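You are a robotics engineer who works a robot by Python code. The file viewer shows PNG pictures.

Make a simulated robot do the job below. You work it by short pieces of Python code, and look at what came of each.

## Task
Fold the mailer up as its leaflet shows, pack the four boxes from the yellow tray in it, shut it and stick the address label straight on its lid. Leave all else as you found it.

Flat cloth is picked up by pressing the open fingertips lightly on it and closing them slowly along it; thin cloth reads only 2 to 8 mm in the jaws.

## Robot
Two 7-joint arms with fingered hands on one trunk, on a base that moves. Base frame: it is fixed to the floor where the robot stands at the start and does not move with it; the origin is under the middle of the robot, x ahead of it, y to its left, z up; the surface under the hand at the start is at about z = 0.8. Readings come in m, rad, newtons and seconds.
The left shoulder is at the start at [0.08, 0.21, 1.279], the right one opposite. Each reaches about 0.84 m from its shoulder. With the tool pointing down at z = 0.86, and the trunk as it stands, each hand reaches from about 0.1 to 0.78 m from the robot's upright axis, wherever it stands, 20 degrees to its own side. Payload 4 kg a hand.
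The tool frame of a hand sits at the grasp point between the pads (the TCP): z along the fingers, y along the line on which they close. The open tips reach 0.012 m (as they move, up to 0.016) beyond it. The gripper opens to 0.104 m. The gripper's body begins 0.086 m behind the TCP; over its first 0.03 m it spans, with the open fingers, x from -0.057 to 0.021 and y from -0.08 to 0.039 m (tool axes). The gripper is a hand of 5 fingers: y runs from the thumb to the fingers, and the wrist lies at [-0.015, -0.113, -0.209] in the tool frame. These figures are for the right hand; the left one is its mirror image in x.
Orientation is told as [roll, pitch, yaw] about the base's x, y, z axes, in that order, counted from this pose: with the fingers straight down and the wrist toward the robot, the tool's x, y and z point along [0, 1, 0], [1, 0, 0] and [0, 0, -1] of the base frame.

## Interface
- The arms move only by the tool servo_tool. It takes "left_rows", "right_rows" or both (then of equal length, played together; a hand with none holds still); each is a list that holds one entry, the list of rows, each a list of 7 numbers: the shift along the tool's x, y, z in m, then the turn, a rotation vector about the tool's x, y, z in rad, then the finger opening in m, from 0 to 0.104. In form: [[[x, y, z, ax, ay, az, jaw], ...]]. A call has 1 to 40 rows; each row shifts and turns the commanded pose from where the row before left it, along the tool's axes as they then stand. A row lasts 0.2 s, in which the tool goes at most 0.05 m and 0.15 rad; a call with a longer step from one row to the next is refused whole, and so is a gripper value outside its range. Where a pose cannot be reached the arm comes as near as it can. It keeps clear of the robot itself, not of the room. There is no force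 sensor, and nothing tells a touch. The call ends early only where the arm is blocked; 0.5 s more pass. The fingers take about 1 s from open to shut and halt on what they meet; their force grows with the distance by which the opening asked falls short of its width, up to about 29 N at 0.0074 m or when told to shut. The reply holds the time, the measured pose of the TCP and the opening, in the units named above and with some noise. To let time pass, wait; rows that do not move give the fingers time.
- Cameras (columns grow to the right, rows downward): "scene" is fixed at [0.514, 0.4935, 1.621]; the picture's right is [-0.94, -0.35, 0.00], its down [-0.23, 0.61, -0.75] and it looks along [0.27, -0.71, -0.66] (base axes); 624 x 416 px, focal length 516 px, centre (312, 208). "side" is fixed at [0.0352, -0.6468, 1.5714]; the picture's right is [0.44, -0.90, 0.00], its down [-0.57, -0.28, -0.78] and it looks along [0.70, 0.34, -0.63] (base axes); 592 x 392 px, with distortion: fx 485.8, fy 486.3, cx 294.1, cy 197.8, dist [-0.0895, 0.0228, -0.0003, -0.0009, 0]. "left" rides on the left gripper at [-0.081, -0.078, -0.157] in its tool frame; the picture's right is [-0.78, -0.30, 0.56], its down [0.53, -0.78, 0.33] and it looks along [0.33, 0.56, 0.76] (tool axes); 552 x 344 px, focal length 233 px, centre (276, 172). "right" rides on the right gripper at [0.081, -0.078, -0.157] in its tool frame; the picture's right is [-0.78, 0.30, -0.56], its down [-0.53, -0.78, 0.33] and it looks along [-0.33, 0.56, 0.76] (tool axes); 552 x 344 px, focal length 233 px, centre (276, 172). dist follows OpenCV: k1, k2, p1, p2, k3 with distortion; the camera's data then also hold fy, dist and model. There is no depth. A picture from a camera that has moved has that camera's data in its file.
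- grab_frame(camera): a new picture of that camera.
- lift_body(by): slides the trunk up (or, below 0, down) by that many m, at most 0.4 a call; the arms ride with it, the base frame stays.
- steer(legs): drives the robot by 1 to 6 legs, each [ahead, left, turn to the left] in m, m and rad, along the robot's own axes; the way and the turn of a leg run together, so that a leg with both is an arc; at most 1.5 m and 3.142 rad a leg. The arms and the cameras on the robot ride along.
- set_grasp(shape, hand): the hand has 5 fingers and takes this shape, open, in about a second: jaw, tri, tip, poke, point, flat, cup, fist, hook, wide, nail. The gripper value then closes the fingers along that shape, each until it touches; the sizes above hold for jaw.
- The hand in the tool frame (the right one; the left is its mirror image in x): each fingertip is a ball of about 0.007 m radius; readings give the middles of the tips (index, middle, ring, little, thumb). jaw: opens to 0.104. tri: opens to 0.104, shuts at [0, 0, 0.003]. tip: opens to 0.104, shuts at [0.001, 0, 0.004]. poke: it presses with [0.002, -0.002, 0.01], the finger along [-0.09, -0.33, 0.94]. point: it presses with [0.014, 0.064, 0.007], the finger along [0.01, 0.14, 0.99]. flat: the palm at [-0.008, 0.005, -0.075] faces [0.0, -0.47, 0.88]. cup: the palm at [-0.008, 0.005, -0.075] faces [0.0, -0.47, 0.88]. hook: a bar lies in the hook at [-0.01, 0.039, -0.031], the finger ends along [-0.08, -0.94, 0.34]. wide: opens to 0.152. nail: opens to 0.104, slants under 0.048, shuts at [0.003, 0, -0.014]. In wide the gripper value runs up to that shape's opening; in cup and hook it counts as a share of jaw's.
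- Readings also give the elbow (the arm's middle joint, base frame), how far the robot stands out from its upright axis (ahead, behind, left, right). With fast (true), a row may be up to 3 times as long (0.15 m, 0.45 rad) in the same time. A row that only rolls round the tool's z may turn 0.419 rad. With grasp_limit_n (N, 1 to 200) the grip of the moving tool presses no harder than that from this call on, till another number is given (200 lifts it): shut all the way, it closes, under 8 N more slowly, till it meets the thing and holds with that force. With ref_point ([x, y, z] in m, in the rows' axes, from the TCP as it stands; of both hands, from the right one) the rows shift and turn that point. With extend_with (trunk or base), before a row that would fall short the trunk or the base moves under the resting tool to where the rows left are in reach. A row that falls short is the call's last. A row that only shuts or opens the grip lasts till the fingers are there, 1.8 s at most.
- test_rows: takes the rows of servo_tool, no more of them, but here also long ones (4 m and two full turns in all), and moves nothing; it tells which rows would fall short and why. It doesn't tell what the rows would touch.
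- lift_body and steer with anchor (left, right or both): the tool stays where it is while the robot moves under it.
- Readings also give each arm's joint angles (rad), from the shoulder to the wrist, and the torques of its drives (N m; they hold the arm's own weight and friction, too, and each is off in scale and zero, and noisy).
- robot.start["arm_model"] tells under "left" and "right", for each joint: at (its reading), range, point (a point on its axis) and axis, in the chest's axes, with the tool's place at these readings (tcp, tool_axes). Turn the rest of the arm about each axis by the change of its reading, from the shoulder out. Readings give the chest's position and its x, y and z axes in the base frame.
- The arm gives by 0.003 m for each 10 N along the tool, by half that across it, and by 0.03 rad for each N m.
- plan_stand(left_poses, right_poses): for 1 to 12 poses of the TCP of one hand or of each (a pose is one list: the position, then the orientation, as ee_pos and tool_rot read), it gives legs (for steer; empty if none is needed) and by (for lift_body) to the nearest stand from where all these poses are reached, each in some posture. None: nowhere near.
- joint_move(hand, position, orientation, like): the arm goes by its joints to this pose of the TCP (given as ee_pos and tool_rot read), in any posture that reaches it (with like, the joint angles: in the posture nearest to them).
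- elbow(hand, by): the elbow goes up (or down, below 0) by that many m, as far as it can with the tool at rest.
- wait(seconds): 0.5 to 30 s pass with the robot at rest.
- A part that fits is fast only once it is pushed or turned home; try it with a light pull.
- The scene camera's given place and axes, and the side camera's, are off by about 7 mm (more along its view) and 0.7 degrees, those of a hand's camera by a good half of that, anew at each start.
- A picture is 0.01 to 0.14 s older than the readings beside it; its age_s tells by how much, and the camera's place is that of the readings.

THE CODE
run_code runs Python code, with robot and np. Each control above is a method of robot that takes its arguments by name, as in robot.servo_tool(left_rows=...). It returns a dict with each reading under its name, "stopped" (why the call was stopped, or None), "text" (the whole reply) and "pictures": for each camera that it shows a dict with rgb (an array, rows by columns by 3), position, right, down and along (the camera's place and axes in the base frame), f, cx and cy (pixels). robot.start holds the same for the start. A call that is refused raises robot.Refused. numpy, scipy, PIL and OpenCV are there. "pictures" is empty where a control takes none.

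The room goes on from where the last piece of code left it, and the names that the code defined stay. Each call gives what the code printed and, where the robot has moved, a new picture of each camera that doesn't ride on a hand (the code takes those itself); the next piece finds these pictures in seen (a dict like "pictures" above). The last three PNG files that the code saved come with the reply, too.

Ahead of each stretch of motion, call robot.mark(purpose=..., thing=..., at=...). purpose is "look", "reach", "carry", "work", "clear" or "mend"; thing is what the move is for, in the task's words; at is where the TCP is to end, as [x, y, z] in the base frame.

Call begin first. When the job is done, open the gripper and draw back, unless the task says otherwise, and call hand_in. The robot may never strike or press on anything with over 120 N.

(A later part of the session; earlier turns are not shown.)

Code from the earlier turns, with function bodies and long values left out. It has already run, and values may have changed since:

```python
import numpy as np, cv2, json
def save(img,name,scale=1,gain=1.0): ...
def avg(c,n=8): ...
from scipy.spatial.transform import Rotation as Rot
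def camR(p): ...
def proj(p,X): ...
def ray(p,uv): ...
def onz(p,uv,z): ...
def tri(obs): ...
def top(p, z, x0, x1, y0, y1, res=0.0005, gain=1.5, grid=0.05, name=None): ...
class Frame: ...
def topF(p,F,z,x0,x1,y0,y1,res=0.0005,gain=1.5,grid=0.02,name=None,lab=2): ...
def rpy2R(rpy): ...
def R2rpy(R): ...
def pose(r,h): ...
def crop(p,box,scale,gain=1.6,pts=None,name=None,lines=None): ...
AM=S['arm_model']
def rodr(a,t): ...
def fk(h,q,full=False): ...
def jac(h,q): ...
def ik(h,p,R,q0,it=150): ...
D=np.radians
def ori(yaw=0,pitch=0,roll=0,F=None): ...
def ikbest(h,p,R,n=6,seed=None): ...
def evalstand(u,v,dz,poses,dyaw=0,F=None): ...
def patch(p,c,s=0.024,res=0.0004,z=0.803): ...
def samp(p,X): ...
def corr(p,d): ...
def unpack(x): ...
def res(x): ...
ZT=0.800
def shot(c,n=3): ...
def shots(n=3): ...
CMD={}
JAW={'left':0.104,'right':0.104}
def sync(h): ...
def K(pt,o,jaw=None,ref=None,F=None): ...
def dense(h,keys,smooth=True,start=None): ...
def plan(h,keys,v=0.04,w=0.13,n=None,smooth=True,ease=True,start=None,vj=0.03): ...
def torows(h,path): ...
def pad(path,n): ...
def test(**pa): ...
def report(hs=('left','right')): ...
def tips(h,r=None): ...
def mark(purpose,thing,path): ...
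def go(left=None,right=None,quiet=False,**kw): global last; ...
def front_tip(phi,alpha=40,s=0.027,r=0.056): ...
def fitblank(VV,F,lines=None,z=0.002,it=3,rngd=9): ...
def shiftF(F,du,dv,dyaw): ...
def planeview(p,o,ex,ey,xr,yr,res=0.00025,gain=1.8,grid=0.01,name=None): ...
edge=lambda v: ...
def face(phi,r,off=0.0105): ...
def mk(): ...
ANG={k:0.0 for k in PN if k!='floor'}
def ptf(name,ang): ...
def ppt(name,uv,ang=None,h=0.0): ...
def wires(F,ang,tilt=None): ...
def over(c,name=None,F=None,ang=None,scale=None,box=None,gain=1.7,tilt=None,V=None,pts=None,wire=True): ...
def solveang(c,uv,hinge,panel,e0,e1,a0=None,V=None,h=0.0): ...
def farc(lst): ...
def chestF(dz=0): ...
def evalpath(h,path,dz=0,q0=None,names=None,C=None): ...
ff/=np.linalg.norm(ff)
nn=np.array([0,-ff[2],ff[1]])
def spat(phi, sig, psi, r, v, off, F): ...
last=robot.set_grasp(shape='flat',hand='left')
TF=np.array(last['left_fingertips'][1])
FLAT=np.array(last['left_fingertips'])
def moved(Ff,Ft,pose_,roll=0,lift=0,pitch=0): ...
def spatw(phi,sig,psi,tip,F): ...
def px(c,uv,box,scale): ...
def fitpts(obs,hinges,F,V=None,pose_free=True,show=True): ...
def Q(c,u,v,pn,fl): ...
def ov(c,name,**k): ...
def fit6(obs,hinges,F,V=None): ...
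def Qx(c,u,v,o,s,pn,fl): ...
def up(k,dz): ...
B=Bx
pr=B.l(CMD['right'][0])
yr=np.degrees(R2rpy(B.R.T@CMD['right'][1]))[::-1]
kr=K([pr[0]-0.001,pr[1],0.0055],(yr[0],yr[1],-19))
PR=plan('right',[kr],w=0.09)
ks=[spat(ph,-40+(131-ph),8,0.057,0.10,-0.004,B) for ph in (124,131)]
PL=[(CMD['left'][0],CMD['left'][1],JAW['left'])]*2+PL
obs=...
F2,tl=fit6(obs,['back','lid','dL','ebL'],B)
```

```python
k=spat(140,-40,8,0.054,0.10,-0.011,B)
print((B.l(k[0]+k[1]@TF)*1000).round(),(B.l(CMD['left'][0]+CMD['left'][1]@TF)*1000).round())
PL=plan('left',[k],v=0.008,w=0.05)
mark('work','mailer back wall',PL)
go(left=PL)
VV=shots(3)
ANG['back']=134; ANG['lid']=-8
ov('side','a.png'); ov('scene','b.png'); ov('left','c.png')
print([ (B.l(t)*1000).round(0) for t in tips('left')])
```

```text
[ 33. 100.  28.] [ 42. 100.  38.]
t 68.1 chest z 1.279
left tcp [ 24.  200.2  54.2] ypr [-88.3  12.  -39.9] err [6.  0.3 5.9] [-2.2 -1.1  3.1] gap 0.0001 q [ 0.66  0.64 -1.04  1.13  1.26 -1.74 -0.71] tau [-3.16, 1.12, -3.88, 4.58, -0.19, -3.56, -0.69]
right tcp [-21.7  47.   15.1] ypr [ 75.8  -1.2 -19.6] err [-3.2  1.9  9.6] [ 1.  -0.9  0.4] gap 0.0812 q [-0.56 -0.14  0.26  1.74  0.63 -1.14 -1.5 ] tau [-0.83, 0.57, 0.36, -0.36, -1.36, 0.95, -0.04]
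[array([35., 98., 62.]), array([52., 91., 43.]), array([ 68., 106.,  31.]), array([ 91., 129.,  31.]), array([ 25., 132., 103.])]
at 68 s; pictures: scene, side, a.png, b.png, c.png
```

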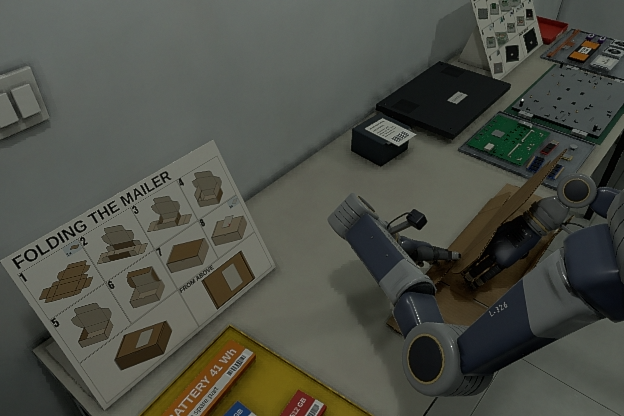

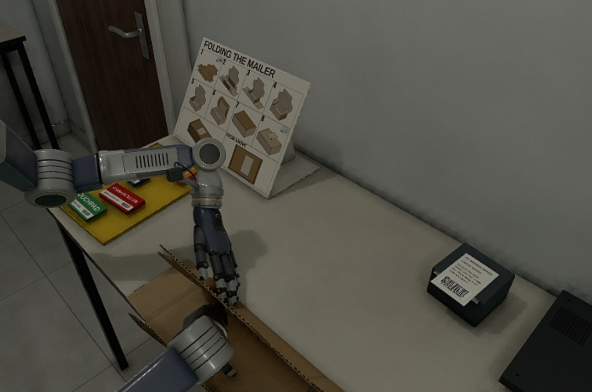

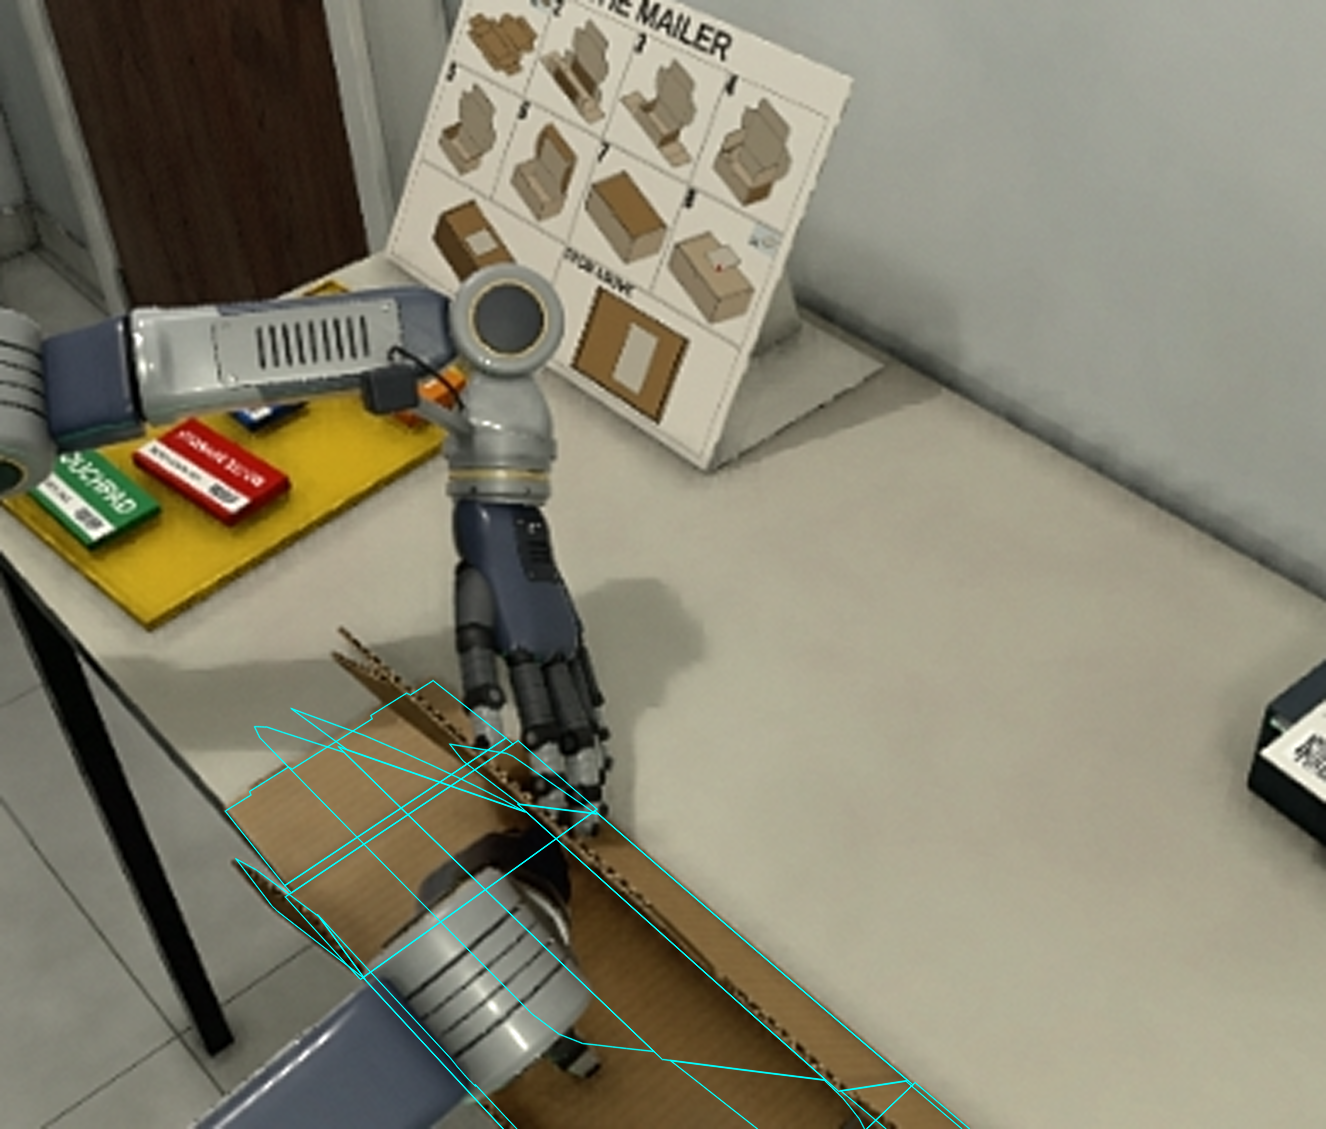

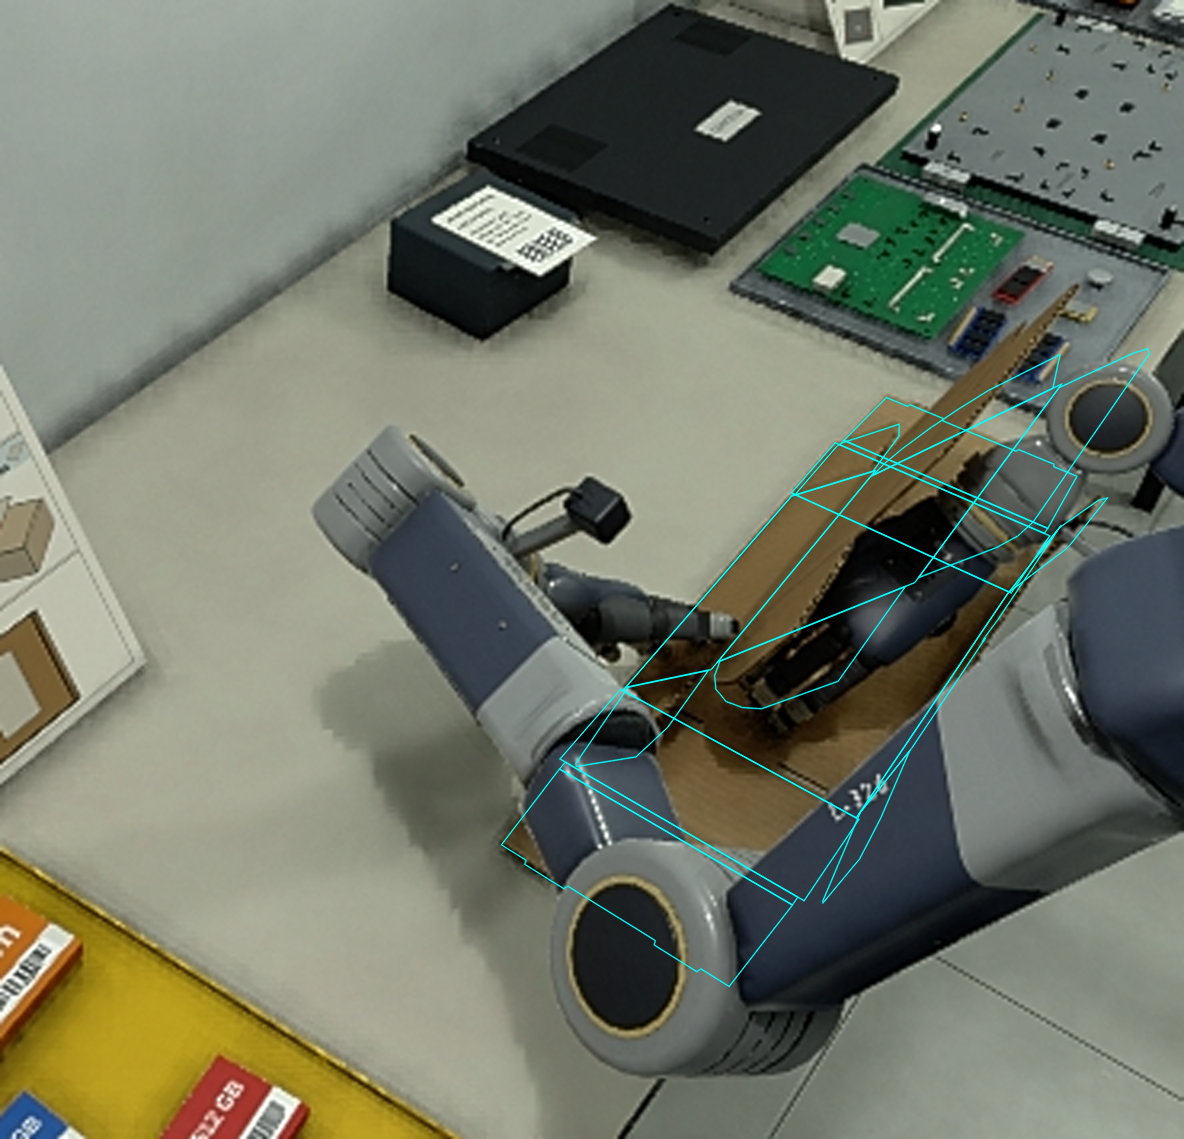

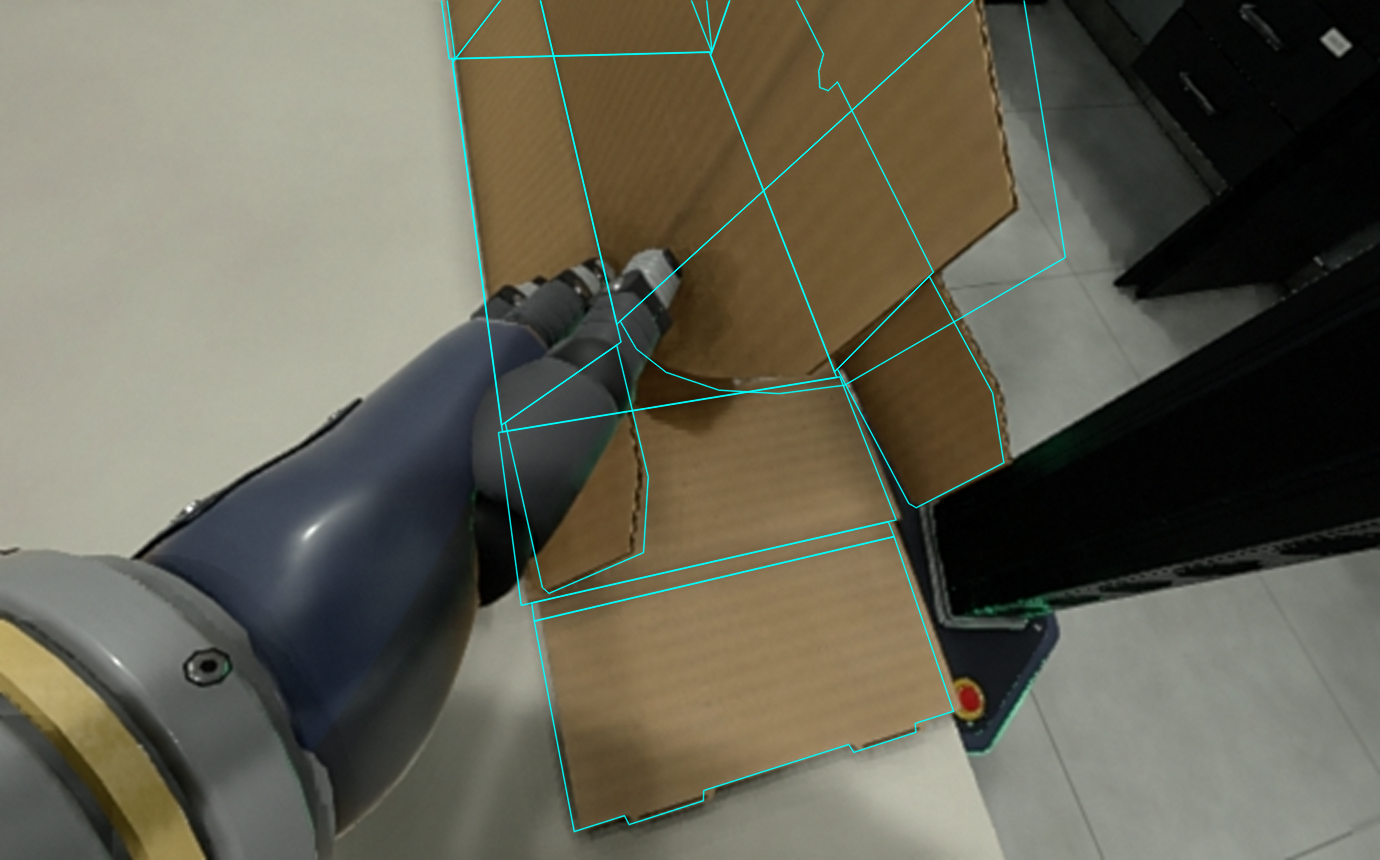

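```python
obs=[Q('left',577,830,'inL',(75.5,280)),Q('left',955,711,'inL',(-75.5,280)),Q('left',1009,463,'efL',(-139,199.2)),Q('left',633,554,'ebL',(139,199.2)),Q('left',1016,208,'dL',(287,180)),Q('side',333,655,'dL',(287,180)),Q('scene',1076,287,'tuck',(379,-105)),Q('side',341,629,'tuck',(379,105)),Q('side',226,810,'inL',(-75.5,280)),Q('scene',888,398,'inR',(75.5,-280)),Q('scene',502,845,'inL',(75.5,280))]
F2,tl=fit6(obs,['back','lid','dL','ebL'],B)
ov('side','a.png',F=F2,tilt=tl); ov('scene','b.png',F=F2,tilt=tl); ov('left','c.png',F=F2,tilt=tl)
```

```text
shift [-1.5  0.4] -0.1 roll,pitch,z [ 0.1 -0.1 -0.2] {'back': 136.7, 'lid': -26.4, 'dL': 9.2, 'ebL': -2.0} res [0.6 0.5 0.8 0.6 0.6 1.2 1.4 0.7 1.  0.3 0.1]
at 68 s; pictures: a.png, b.png, c.png
```

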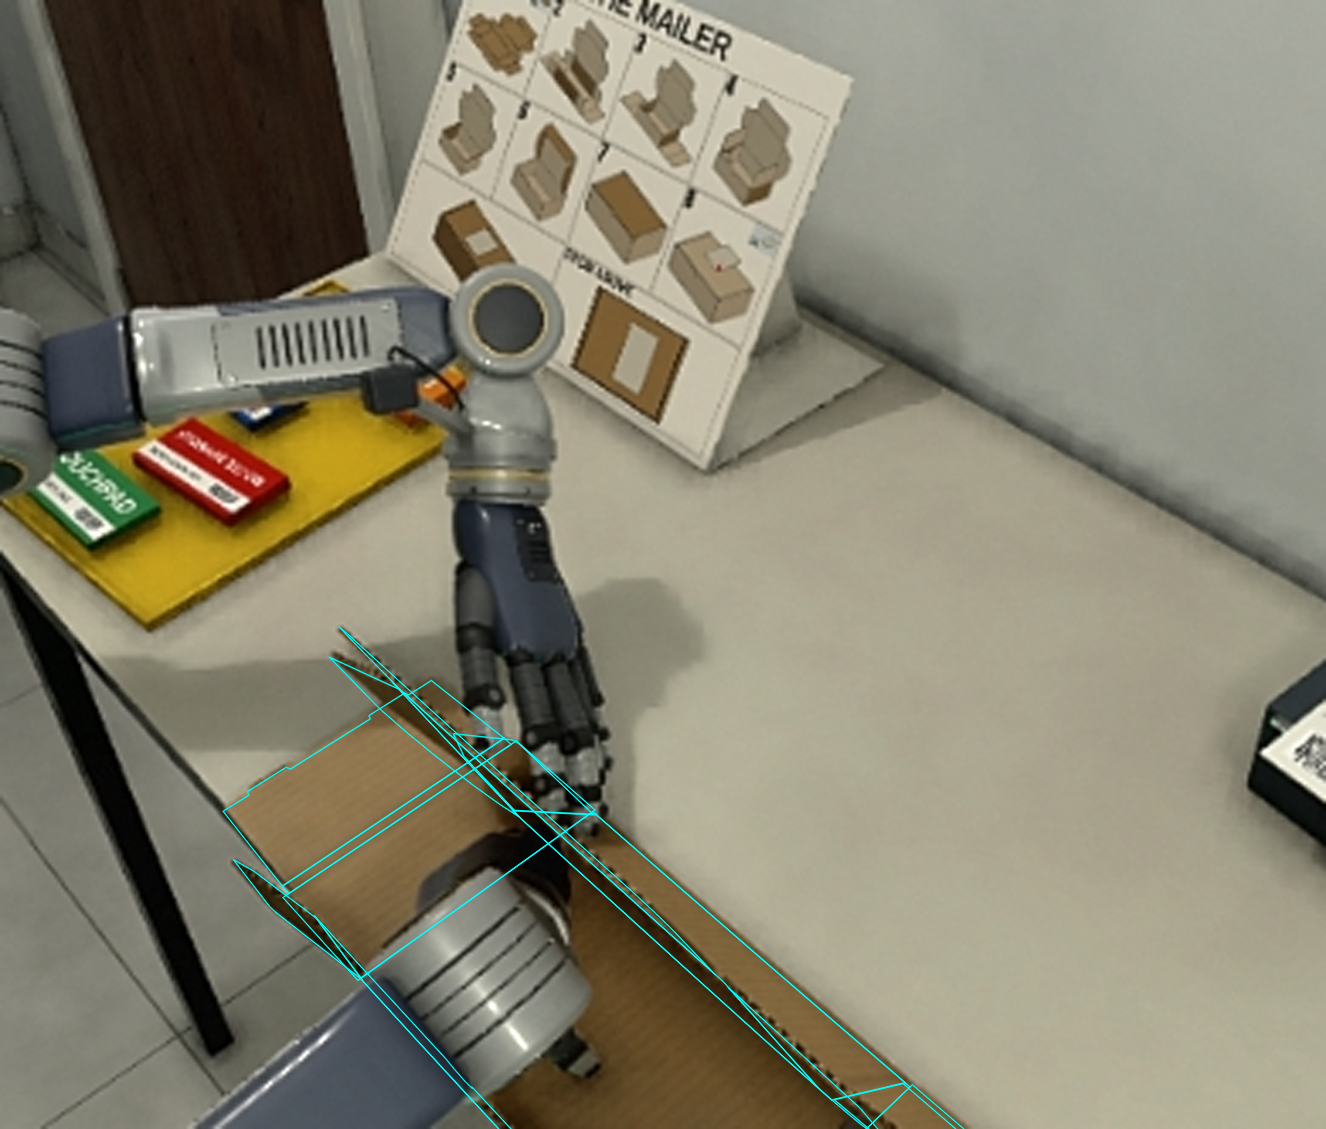

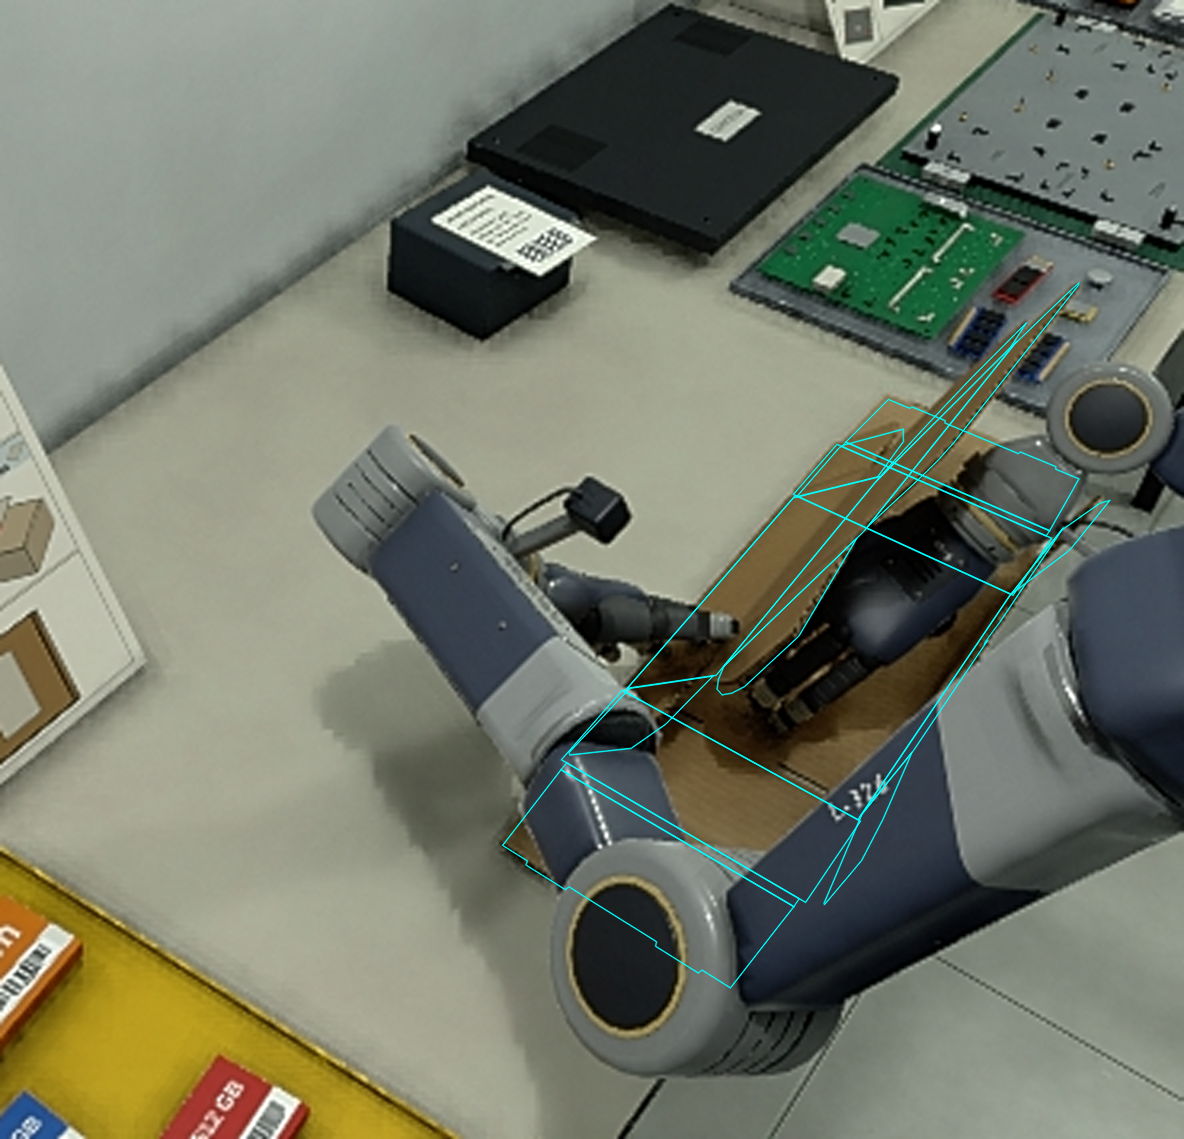

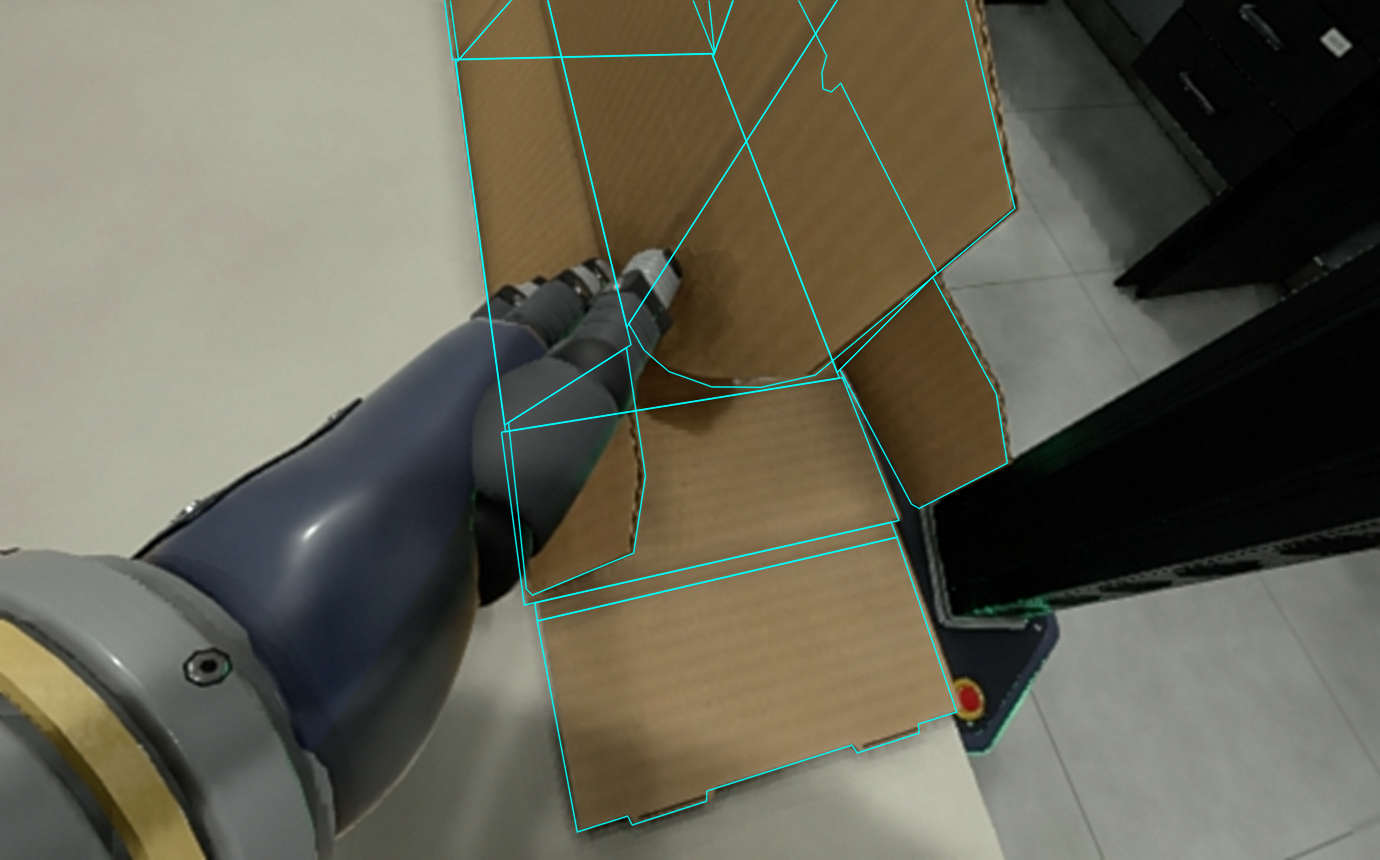

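```python
B=F2
print('table edge',[(B.l(onz(VV['left'],np.array(q)/2.5,ZT))*1000).round(1) for q in ((962,738),(1002,856))],[(B.l(onz(VV['scene'],np.array(q)/3.2+[230,60],ZT))*1000).round(1) for q in ((715,1003),(622,1136))])
print(np.round(FLAT,3),ff,nn)
def padR(fw,nw,F=None):
    F=F or B; fw=np.array(fw,float); fw/=np.linalg.norm(fw); nw=np.array(nw,float); nw-=fw*(nw@fw); nw/=np.linalg.norm(nw)
    return F.R@np.column_stack([np.cross(fw,nw),fw,nw])@np.column_stack([np.cross(ff,nn),ff,nn]).T
def padK(tip,az,dn,tilt=0,F=None):
    # az: heading of the fingers in the box frame (deg), dn: slope down, tilt: palm turned down
    F=F or B; a=D(az); fw=np.array([np.cos(a)*np.cos(D(dn)),np.sin(a)*np.cos(D(dn)),-np.sin(D(dn))]); nh=np.array([np.sin(a),-np.cos(a),0]); nd=np.cross(nh,fw); nd*=-np.sign(nd[2])
    R=padR(fw,np.cos(D(tilt))*nh+np.sin(D(tilt))*nd,F); return (F.w(np.array(tip)/1000)-R@TF,R,None)
def ftips(k): return np.array([(B.l(k[0]+k[1]@np.array(t))*1000).round() for t in FLAT])
ks=[padK((58,102,40),-120,35,35),padK((88,110,45),-124,35,20),padK((114,135,45),-120,35,8),padK((121,172,44),-108,35,0)]
for k in ks: print(ftips(k).tolist(), np.degrees(Rot.from_matrix(CMD['left'][1].T@k[1]).magnitude()).round())
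evalpath('left',ks,q0=np.array(last['left_joint angles']))
sw=[padK((70,175,46),-98,35,0),padK((38,135,48),-90,35,0),padK((60,82,48),-80,35,0),padK((20,215,45),-85,35,0),padK((-110,215,42),-80,35,0),padK((-110,175,40),-75,35,0),padK((-30,130,42),-85,35,0),padK((-55,80,42),-95,35,0)]
evalpath('left',sw,q0=np.array(last['left_joint angles']))
```

```text
table edge [array([-74.7, 289.6,   0. ]), array([-72.8, 329. ,   0. ])] [array([-73.4, 292.8,   0. ]), array([-72.7, 393. ,   0. ])]
[[-0.011  0.094 -0.022]
 [ 0.01   0.101 -0.015]
 [ 0.033  0.091 -0.017]
 [ 0.054  0.074 -0.034]
 [-0.047  0.053 -0.046]] [0.         0.88207532 0.47110841] [ 0.         -0.47110841  0.88207532]
[[47.0, 105.0, 61.0], [58.0, 102.0, 40.0], [77.0, 114.0, 30.0], [105.0, 128.0, 31.0], [42.0, 133.0, 113.0]] 6.0
[[81.0, 110.0, 68.0], [88.0, 110.0, 45.0], [104.0, 125.0, 33.0], [131.0, 141.0, 31.0], [83.0, 131.0, 123.0]] 16.0
[[111.0, 132.0, 68.0], [114.0, 135.0, 45.0], [125.0, 154.0, 33.0], [148.0, 175.0, 29.0], [118.0, 149.0, 125.0]] 29.0
[[122.0, 167.0, 67.0], [121.0, 172.0, 44.0], [125.0, 193.0, 32.0], [140.0, 220.0, 27.0], [129.0, 184.0, 124.0]] 43.0
0     err 0.000 0.00 marg 0.39 j6 [ 0.51  0.99 -1.47  0.85  1.75 -1.62 -0.77] elb [ 0.28  0.35 -0.17] wr [ 0.55  0.23 -0.25] wr_h 0.231
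1     err 0.000 0.00 marg 0.19 j6 [ 0.28  1.05 -1.32  0.41  1.76 -1.82 -0.79] elb [ 0.32  0.3  -0.15] wr [ 0.6   0.24 -0.26] wr_h 0.222
2     err 0.000 0.00 marg 0.04 j4 [ 0.17  1.08 -0.95  0.08  1.48 -1.92 -0.78] elb [ 0.33  0.27 -0.15] wr [ 0.61  0.29 -0.27] wr_h 0.210
3     err 0.000 0.00 marg 0.17 j6 [ 0.54  0.99 -1.29  0.47  1.85 -1.84 -0.41] elb [ 0.28  0.35 -0.17] wr [ 0.56  0.35 -0.28] wr_h 0.201
0     err 0.000 0.00 marg 0.37 j6 [ 0.99  0.85 -1.52  1.04  1.87 -1.63 -0.11] elb [ 0.18  0.41 -0.2 ] wr [ 0.47  0.35 -0.28] wr_h 0.203
1     err 0.000 0.00 marg 0.52 j6 [ 1.19  0.7  -1.61  1.34  1.74 -1.48  0.11] elb [ 0.13  0.4  -0.23] wr [ 0.41  0.31 -0.27] wr_h 0.205
2     err 0.000 0.00 marg 0.63 j6 [ 1.15  0.51 -1.49  1.41  1.55 -1.37  0.29] elb [ 0.12  0.35 -0.26] wr [ 0.41  0.26 -0.27] wr_h 0.205
3     err 0.000 0.00 marg 0.35 j1 [ 1.51  0.83 -1.85  1.42  1.87 -1.46 -0.  ] elb [ 0.07  0.44 -0.2 ] wr [ 0.36  0.38 -0.28] wr_h 0.202
4     err 0.000 0.00 marg 0.05 j3 [ 1.77  1.18 -2.51  1.81  2.13 -0.91 -0.2 ] elb [ 0.01  0.49 -0.1 ] wr [ 0.21  0.35 -0.28] wr_h 0.199
5     err 0.008 0.02 marg 0.00 j3 [ 1.77  1.11 -2.57  1.88  2.04 -0.73 -0.07] elb [ 0.01  0.48 -0.12] wr [ 0.2   0.31 -0.28] wr_h 0.200
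6     err 0.000 0.00 marg 0.38 j1 [ 1.49  0.81 -2.08  1.62  1.83 -1.16  0.15] elb [ 0.08  0.44 -0.2 ] wr [ 0.33  0.29 -0.28] wr_h 0.199
7     err 0.000 0.00 marg 0.57 j1 [ 1.29  0.66 -1.91  1.57  1.68 -1.31  0.2 ] elb [ 0.11  0.4  -0.23] wr [ 0.36  0.23 -0.28] wr_h 0.199
at 68 s; pictures: none, as the robot has not moved
```

```python
ks=[padK((58,102,40),-118,35,32),padK((90,118,43),-115,31,12),padK((115,152,43),-108,27,-3),padK((123,176,42),-102,27,-2)]
for k in ks: print(ftips(k).tolist())
PL=plan('left',ks,v=0.022,w=0.12)
yr=np.degrees(R2rpy(B.R.T@CMD['right'][1]))[::-1]; pr=B.l(CMD['right'][0])
PR=plan('right',[K([pr[0],pr[1]-0.002,0.020],(yr[0],0,-18)),K([-0.012,0.0,0.030],(yr[0],0,-14)),K([-0.008,-0.043,0.021],(yr[0],0,-10)),K([-0.008,-0.045,0.006],(yr[0],0,-10))],v=0.025)
n0=len(PL)-1
PRf=[(CMD['right'][0],CMD['right'][1],JAW['right'])]*n0+PR
print(len(PL),len(PR))
t=test(left=PL,right=PRf)
```

```text
[[48.0, 104.0, 62.0], [58.0, 102.0, 40.0], [76.0, 116.0, 29.0], [103.0, 131.0, 30.0], [42.0, 130.0, 115.0]]
[[87.0, 117.0, 67.0], [90.0, 118.0, 43.0], [100.0, 136.0, 29.0], [122.0, 158.0, 24.0], [91.0, 139.0, 121.0]]
[[118.0, 150.0, 67.0], [115.0, 152.0, 43.0], [117.0, 172.0, 28.0], [131.0, 198.0, 19.0], [130.0, 173.0, 120.0]]
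[[126.0, 174.0, 66.0], [123.0, 176.0, 42.0], [123.0, 196.0, 27.0], [135.0, 224.0, 18.0], [134.0, 199.0, 119.0]]
10 6
left 10 every row is in reach
right 15 every row is in reach
at 68 s; pictures: scene, side
```

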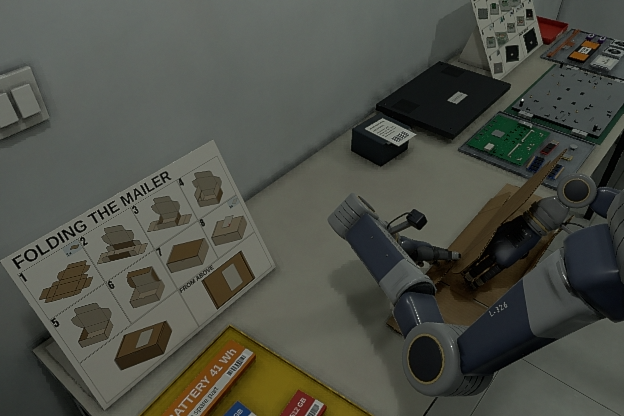

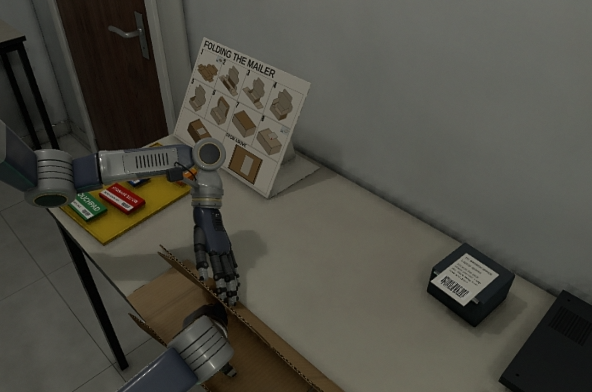

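```python
mark('reach','mailer back-left ear',PL)
go(left=PL)
VV=shots(3)
ANG.update(back=68,lid=-4,dL=8,ebL=4)
ov('side','a.png'); ov('scene','b.png'); ov('left','c.png')
```

```text
t 71.3 chest z 1.2789
left tcp [ 75.8 256.   91.1] ypr [-70.8  24.6 -78.3] err [-2.   1.2  0.5] [0.  0.1 0.1] gap 0.0001 q [ 0.53  0.86 -0.8   0.38  1.51 -1.94 -0.46] tau [0.11, 8.31, 1.3, 6.31, 0.94, -0.92, -0.25]
right tcp [-18.7  47.6  15.1] ypr [ 76.   -1.1 -19.3] err [-1.6  3.   9.6] [ 1.  -0.5  0.6] gap 0.0777 q [-0.56 -0.13  0.26  1.74  0.62 -1.15 -1.5 ] tau [-0.18, -0.37, 0.87, -0.81, -1.59, 0.45, -0.09]
at 71 s; pictures: scene, side, a.png, b.png, c.png
```

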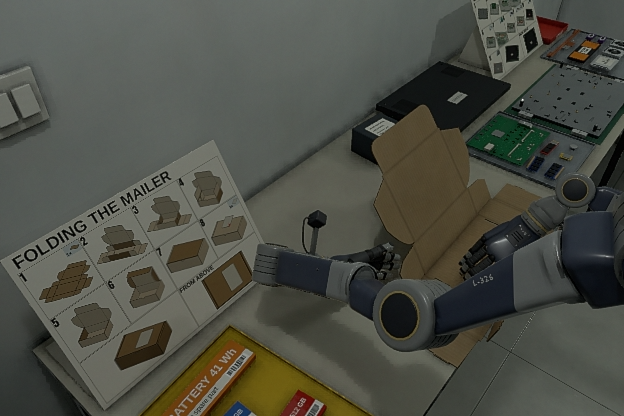

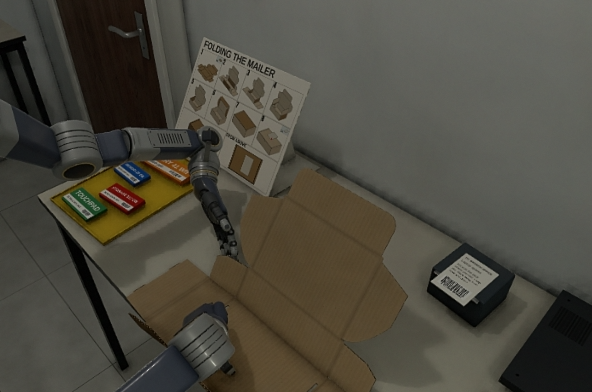

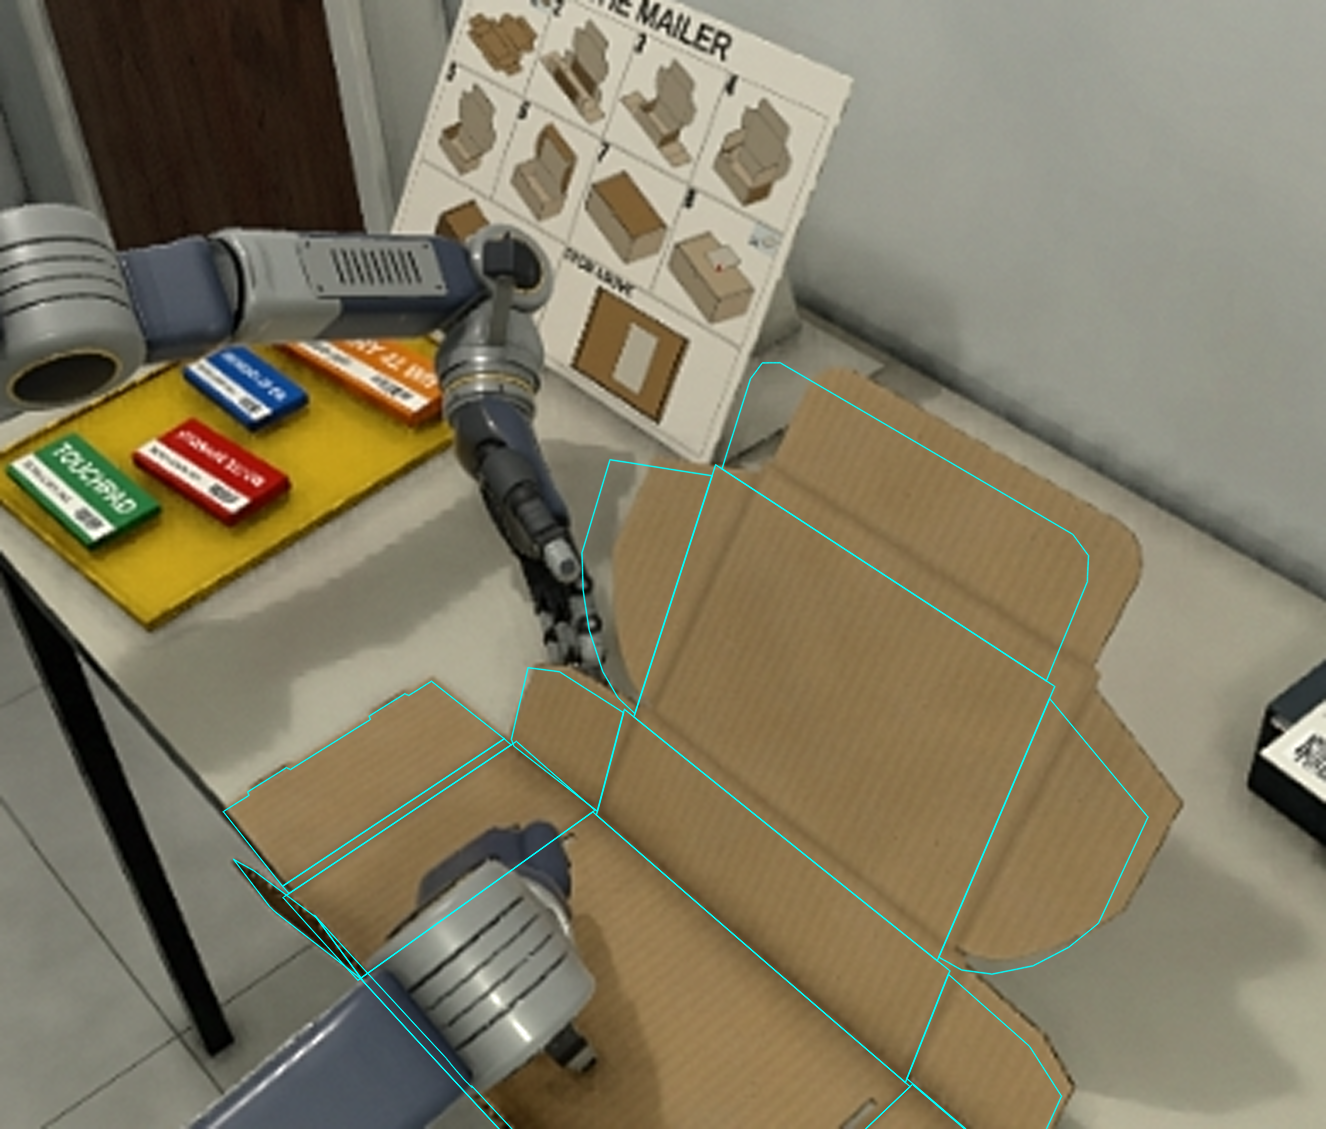

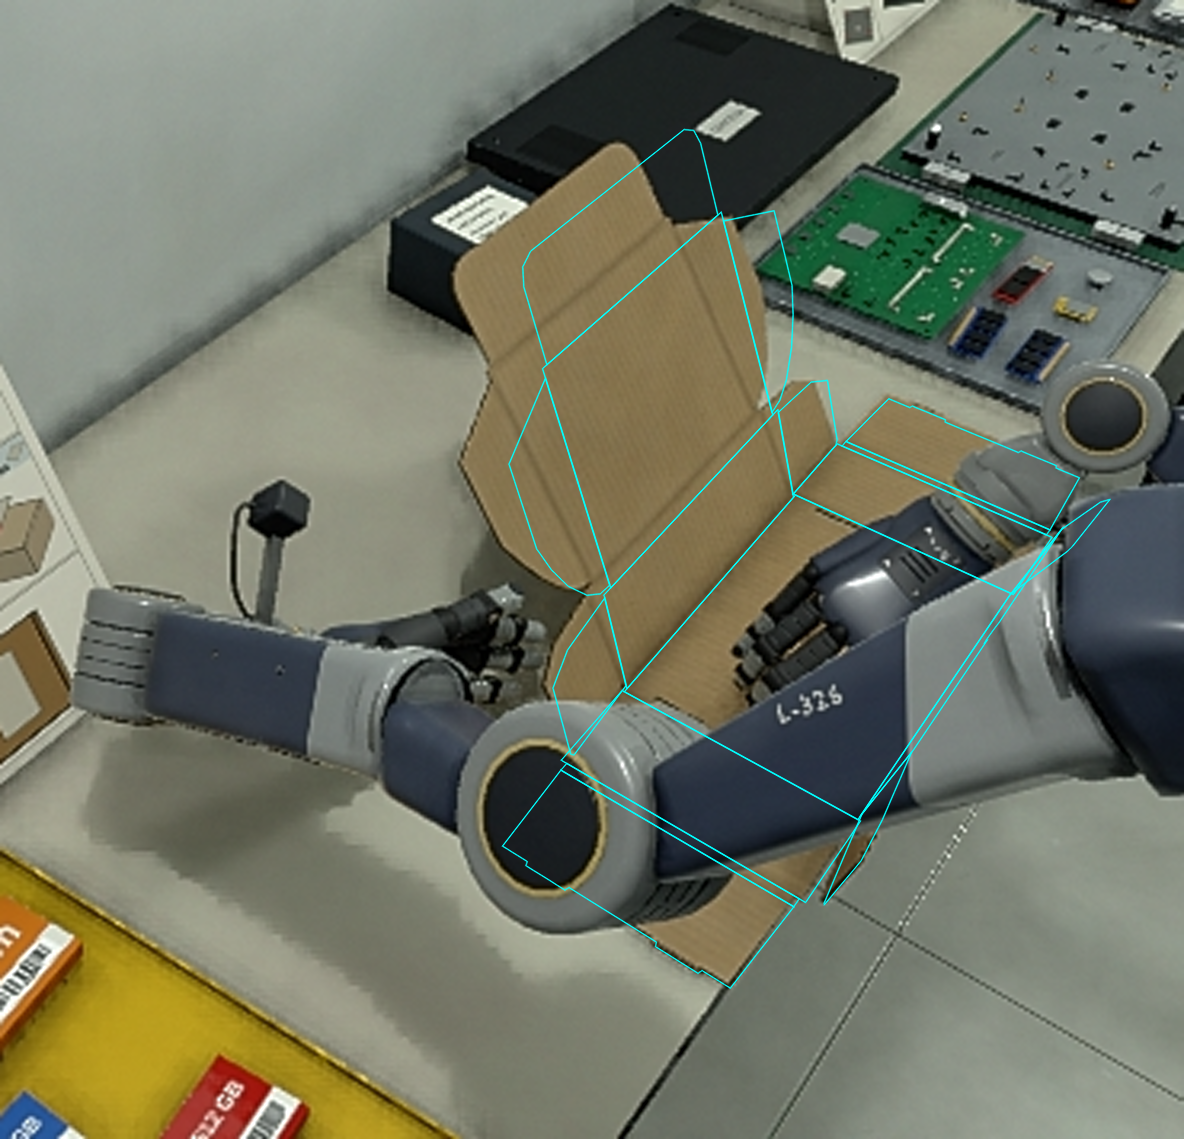

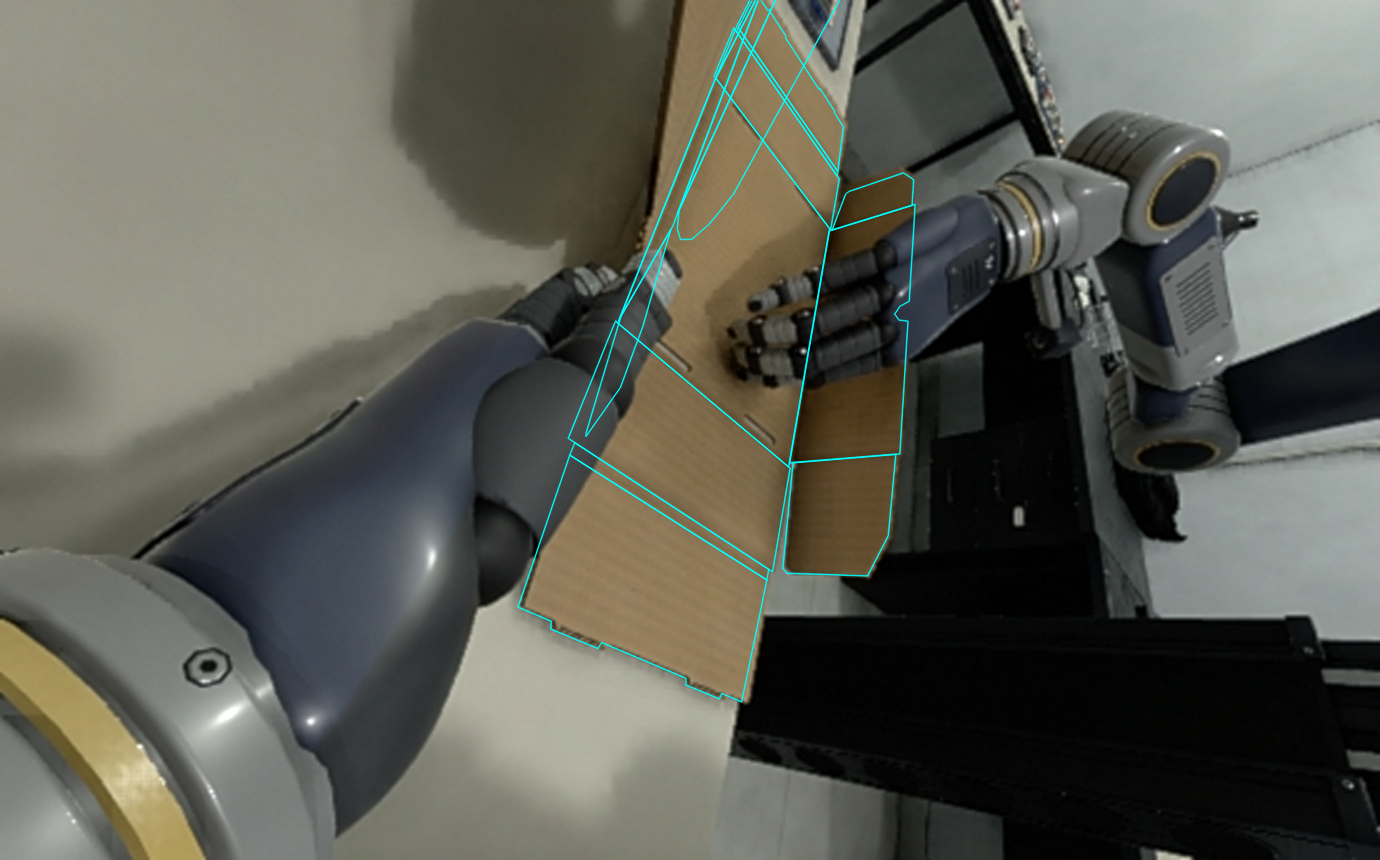

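```python
obs=[Q('left',523,606,'inL',(75.5,280)),Q('left',747,700,'inL',(-75.5,280)),Q('left',870,577,'efL',(-139,199.2)),Q('side',533,665,'ebL',(139,199.2)),Q('side',1075,1087,'ebR',(139,-199.2)),Q('side',1183,804,'dR',(287,-180)),Q('scene',460,463,'dL',(287,180)),Q('side',650,461,'dL',(287,180)),Q('side',1097,665,'lid',(315.6,-114.2)),Q('scene',490,375,'lid',(315.6,114.2)),Q('side',226,810,'inL',(-75.5,280)),Q('scene',888,398,'inR',(75.5,-280)),Q('scene',733,217,'dR',(287,-180)),Q('side',433,681,'inL',(75.5,280)),Q('scene',729,985,'inL',(-75.5,280))]
F2=fitpts(obs,['back','lid','dL','ebL','dR'],B)
B=F2
ov('side','a.png')
PR=plan('right',[K([pr[0],pr[1]-0.001,0.019],(yr[0],0,-18)),K([-0.013,0.0,0.030],(yr[0],0,-14)),K([-0.008,-0.044,0.020],(yr[0],0,-10)),K([-0.008,-0.045,0.006],(yr[0],0,-10))],v=0.016)
for p,R,j in PR: print((B.l(p)*1000).round())
```

```text
shift [-0.5 -0.6] 0.15 {'back': 54.8, 'lid': 0.5, 'dL': 8.7, 'ebL': 11.7, 'dR': 2.7} res [1.1 1.7 1.  0.2 0.1 0.6 0.6 1.2 3.4 0.8 1.3 0.  0.5 0.9 1.1]
[-17.  45.  14.]
[-17.  35.  25.]
[-15.  21.  28.]
[-14.   6.  30.]
[-12.  -9.  30.]
[-10. -24.  28.]
[ -9. -39.  24.]
[ -8. -45.  12.]
[ -8. -45.   6.]
at 71 s; pictures: a.png
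```

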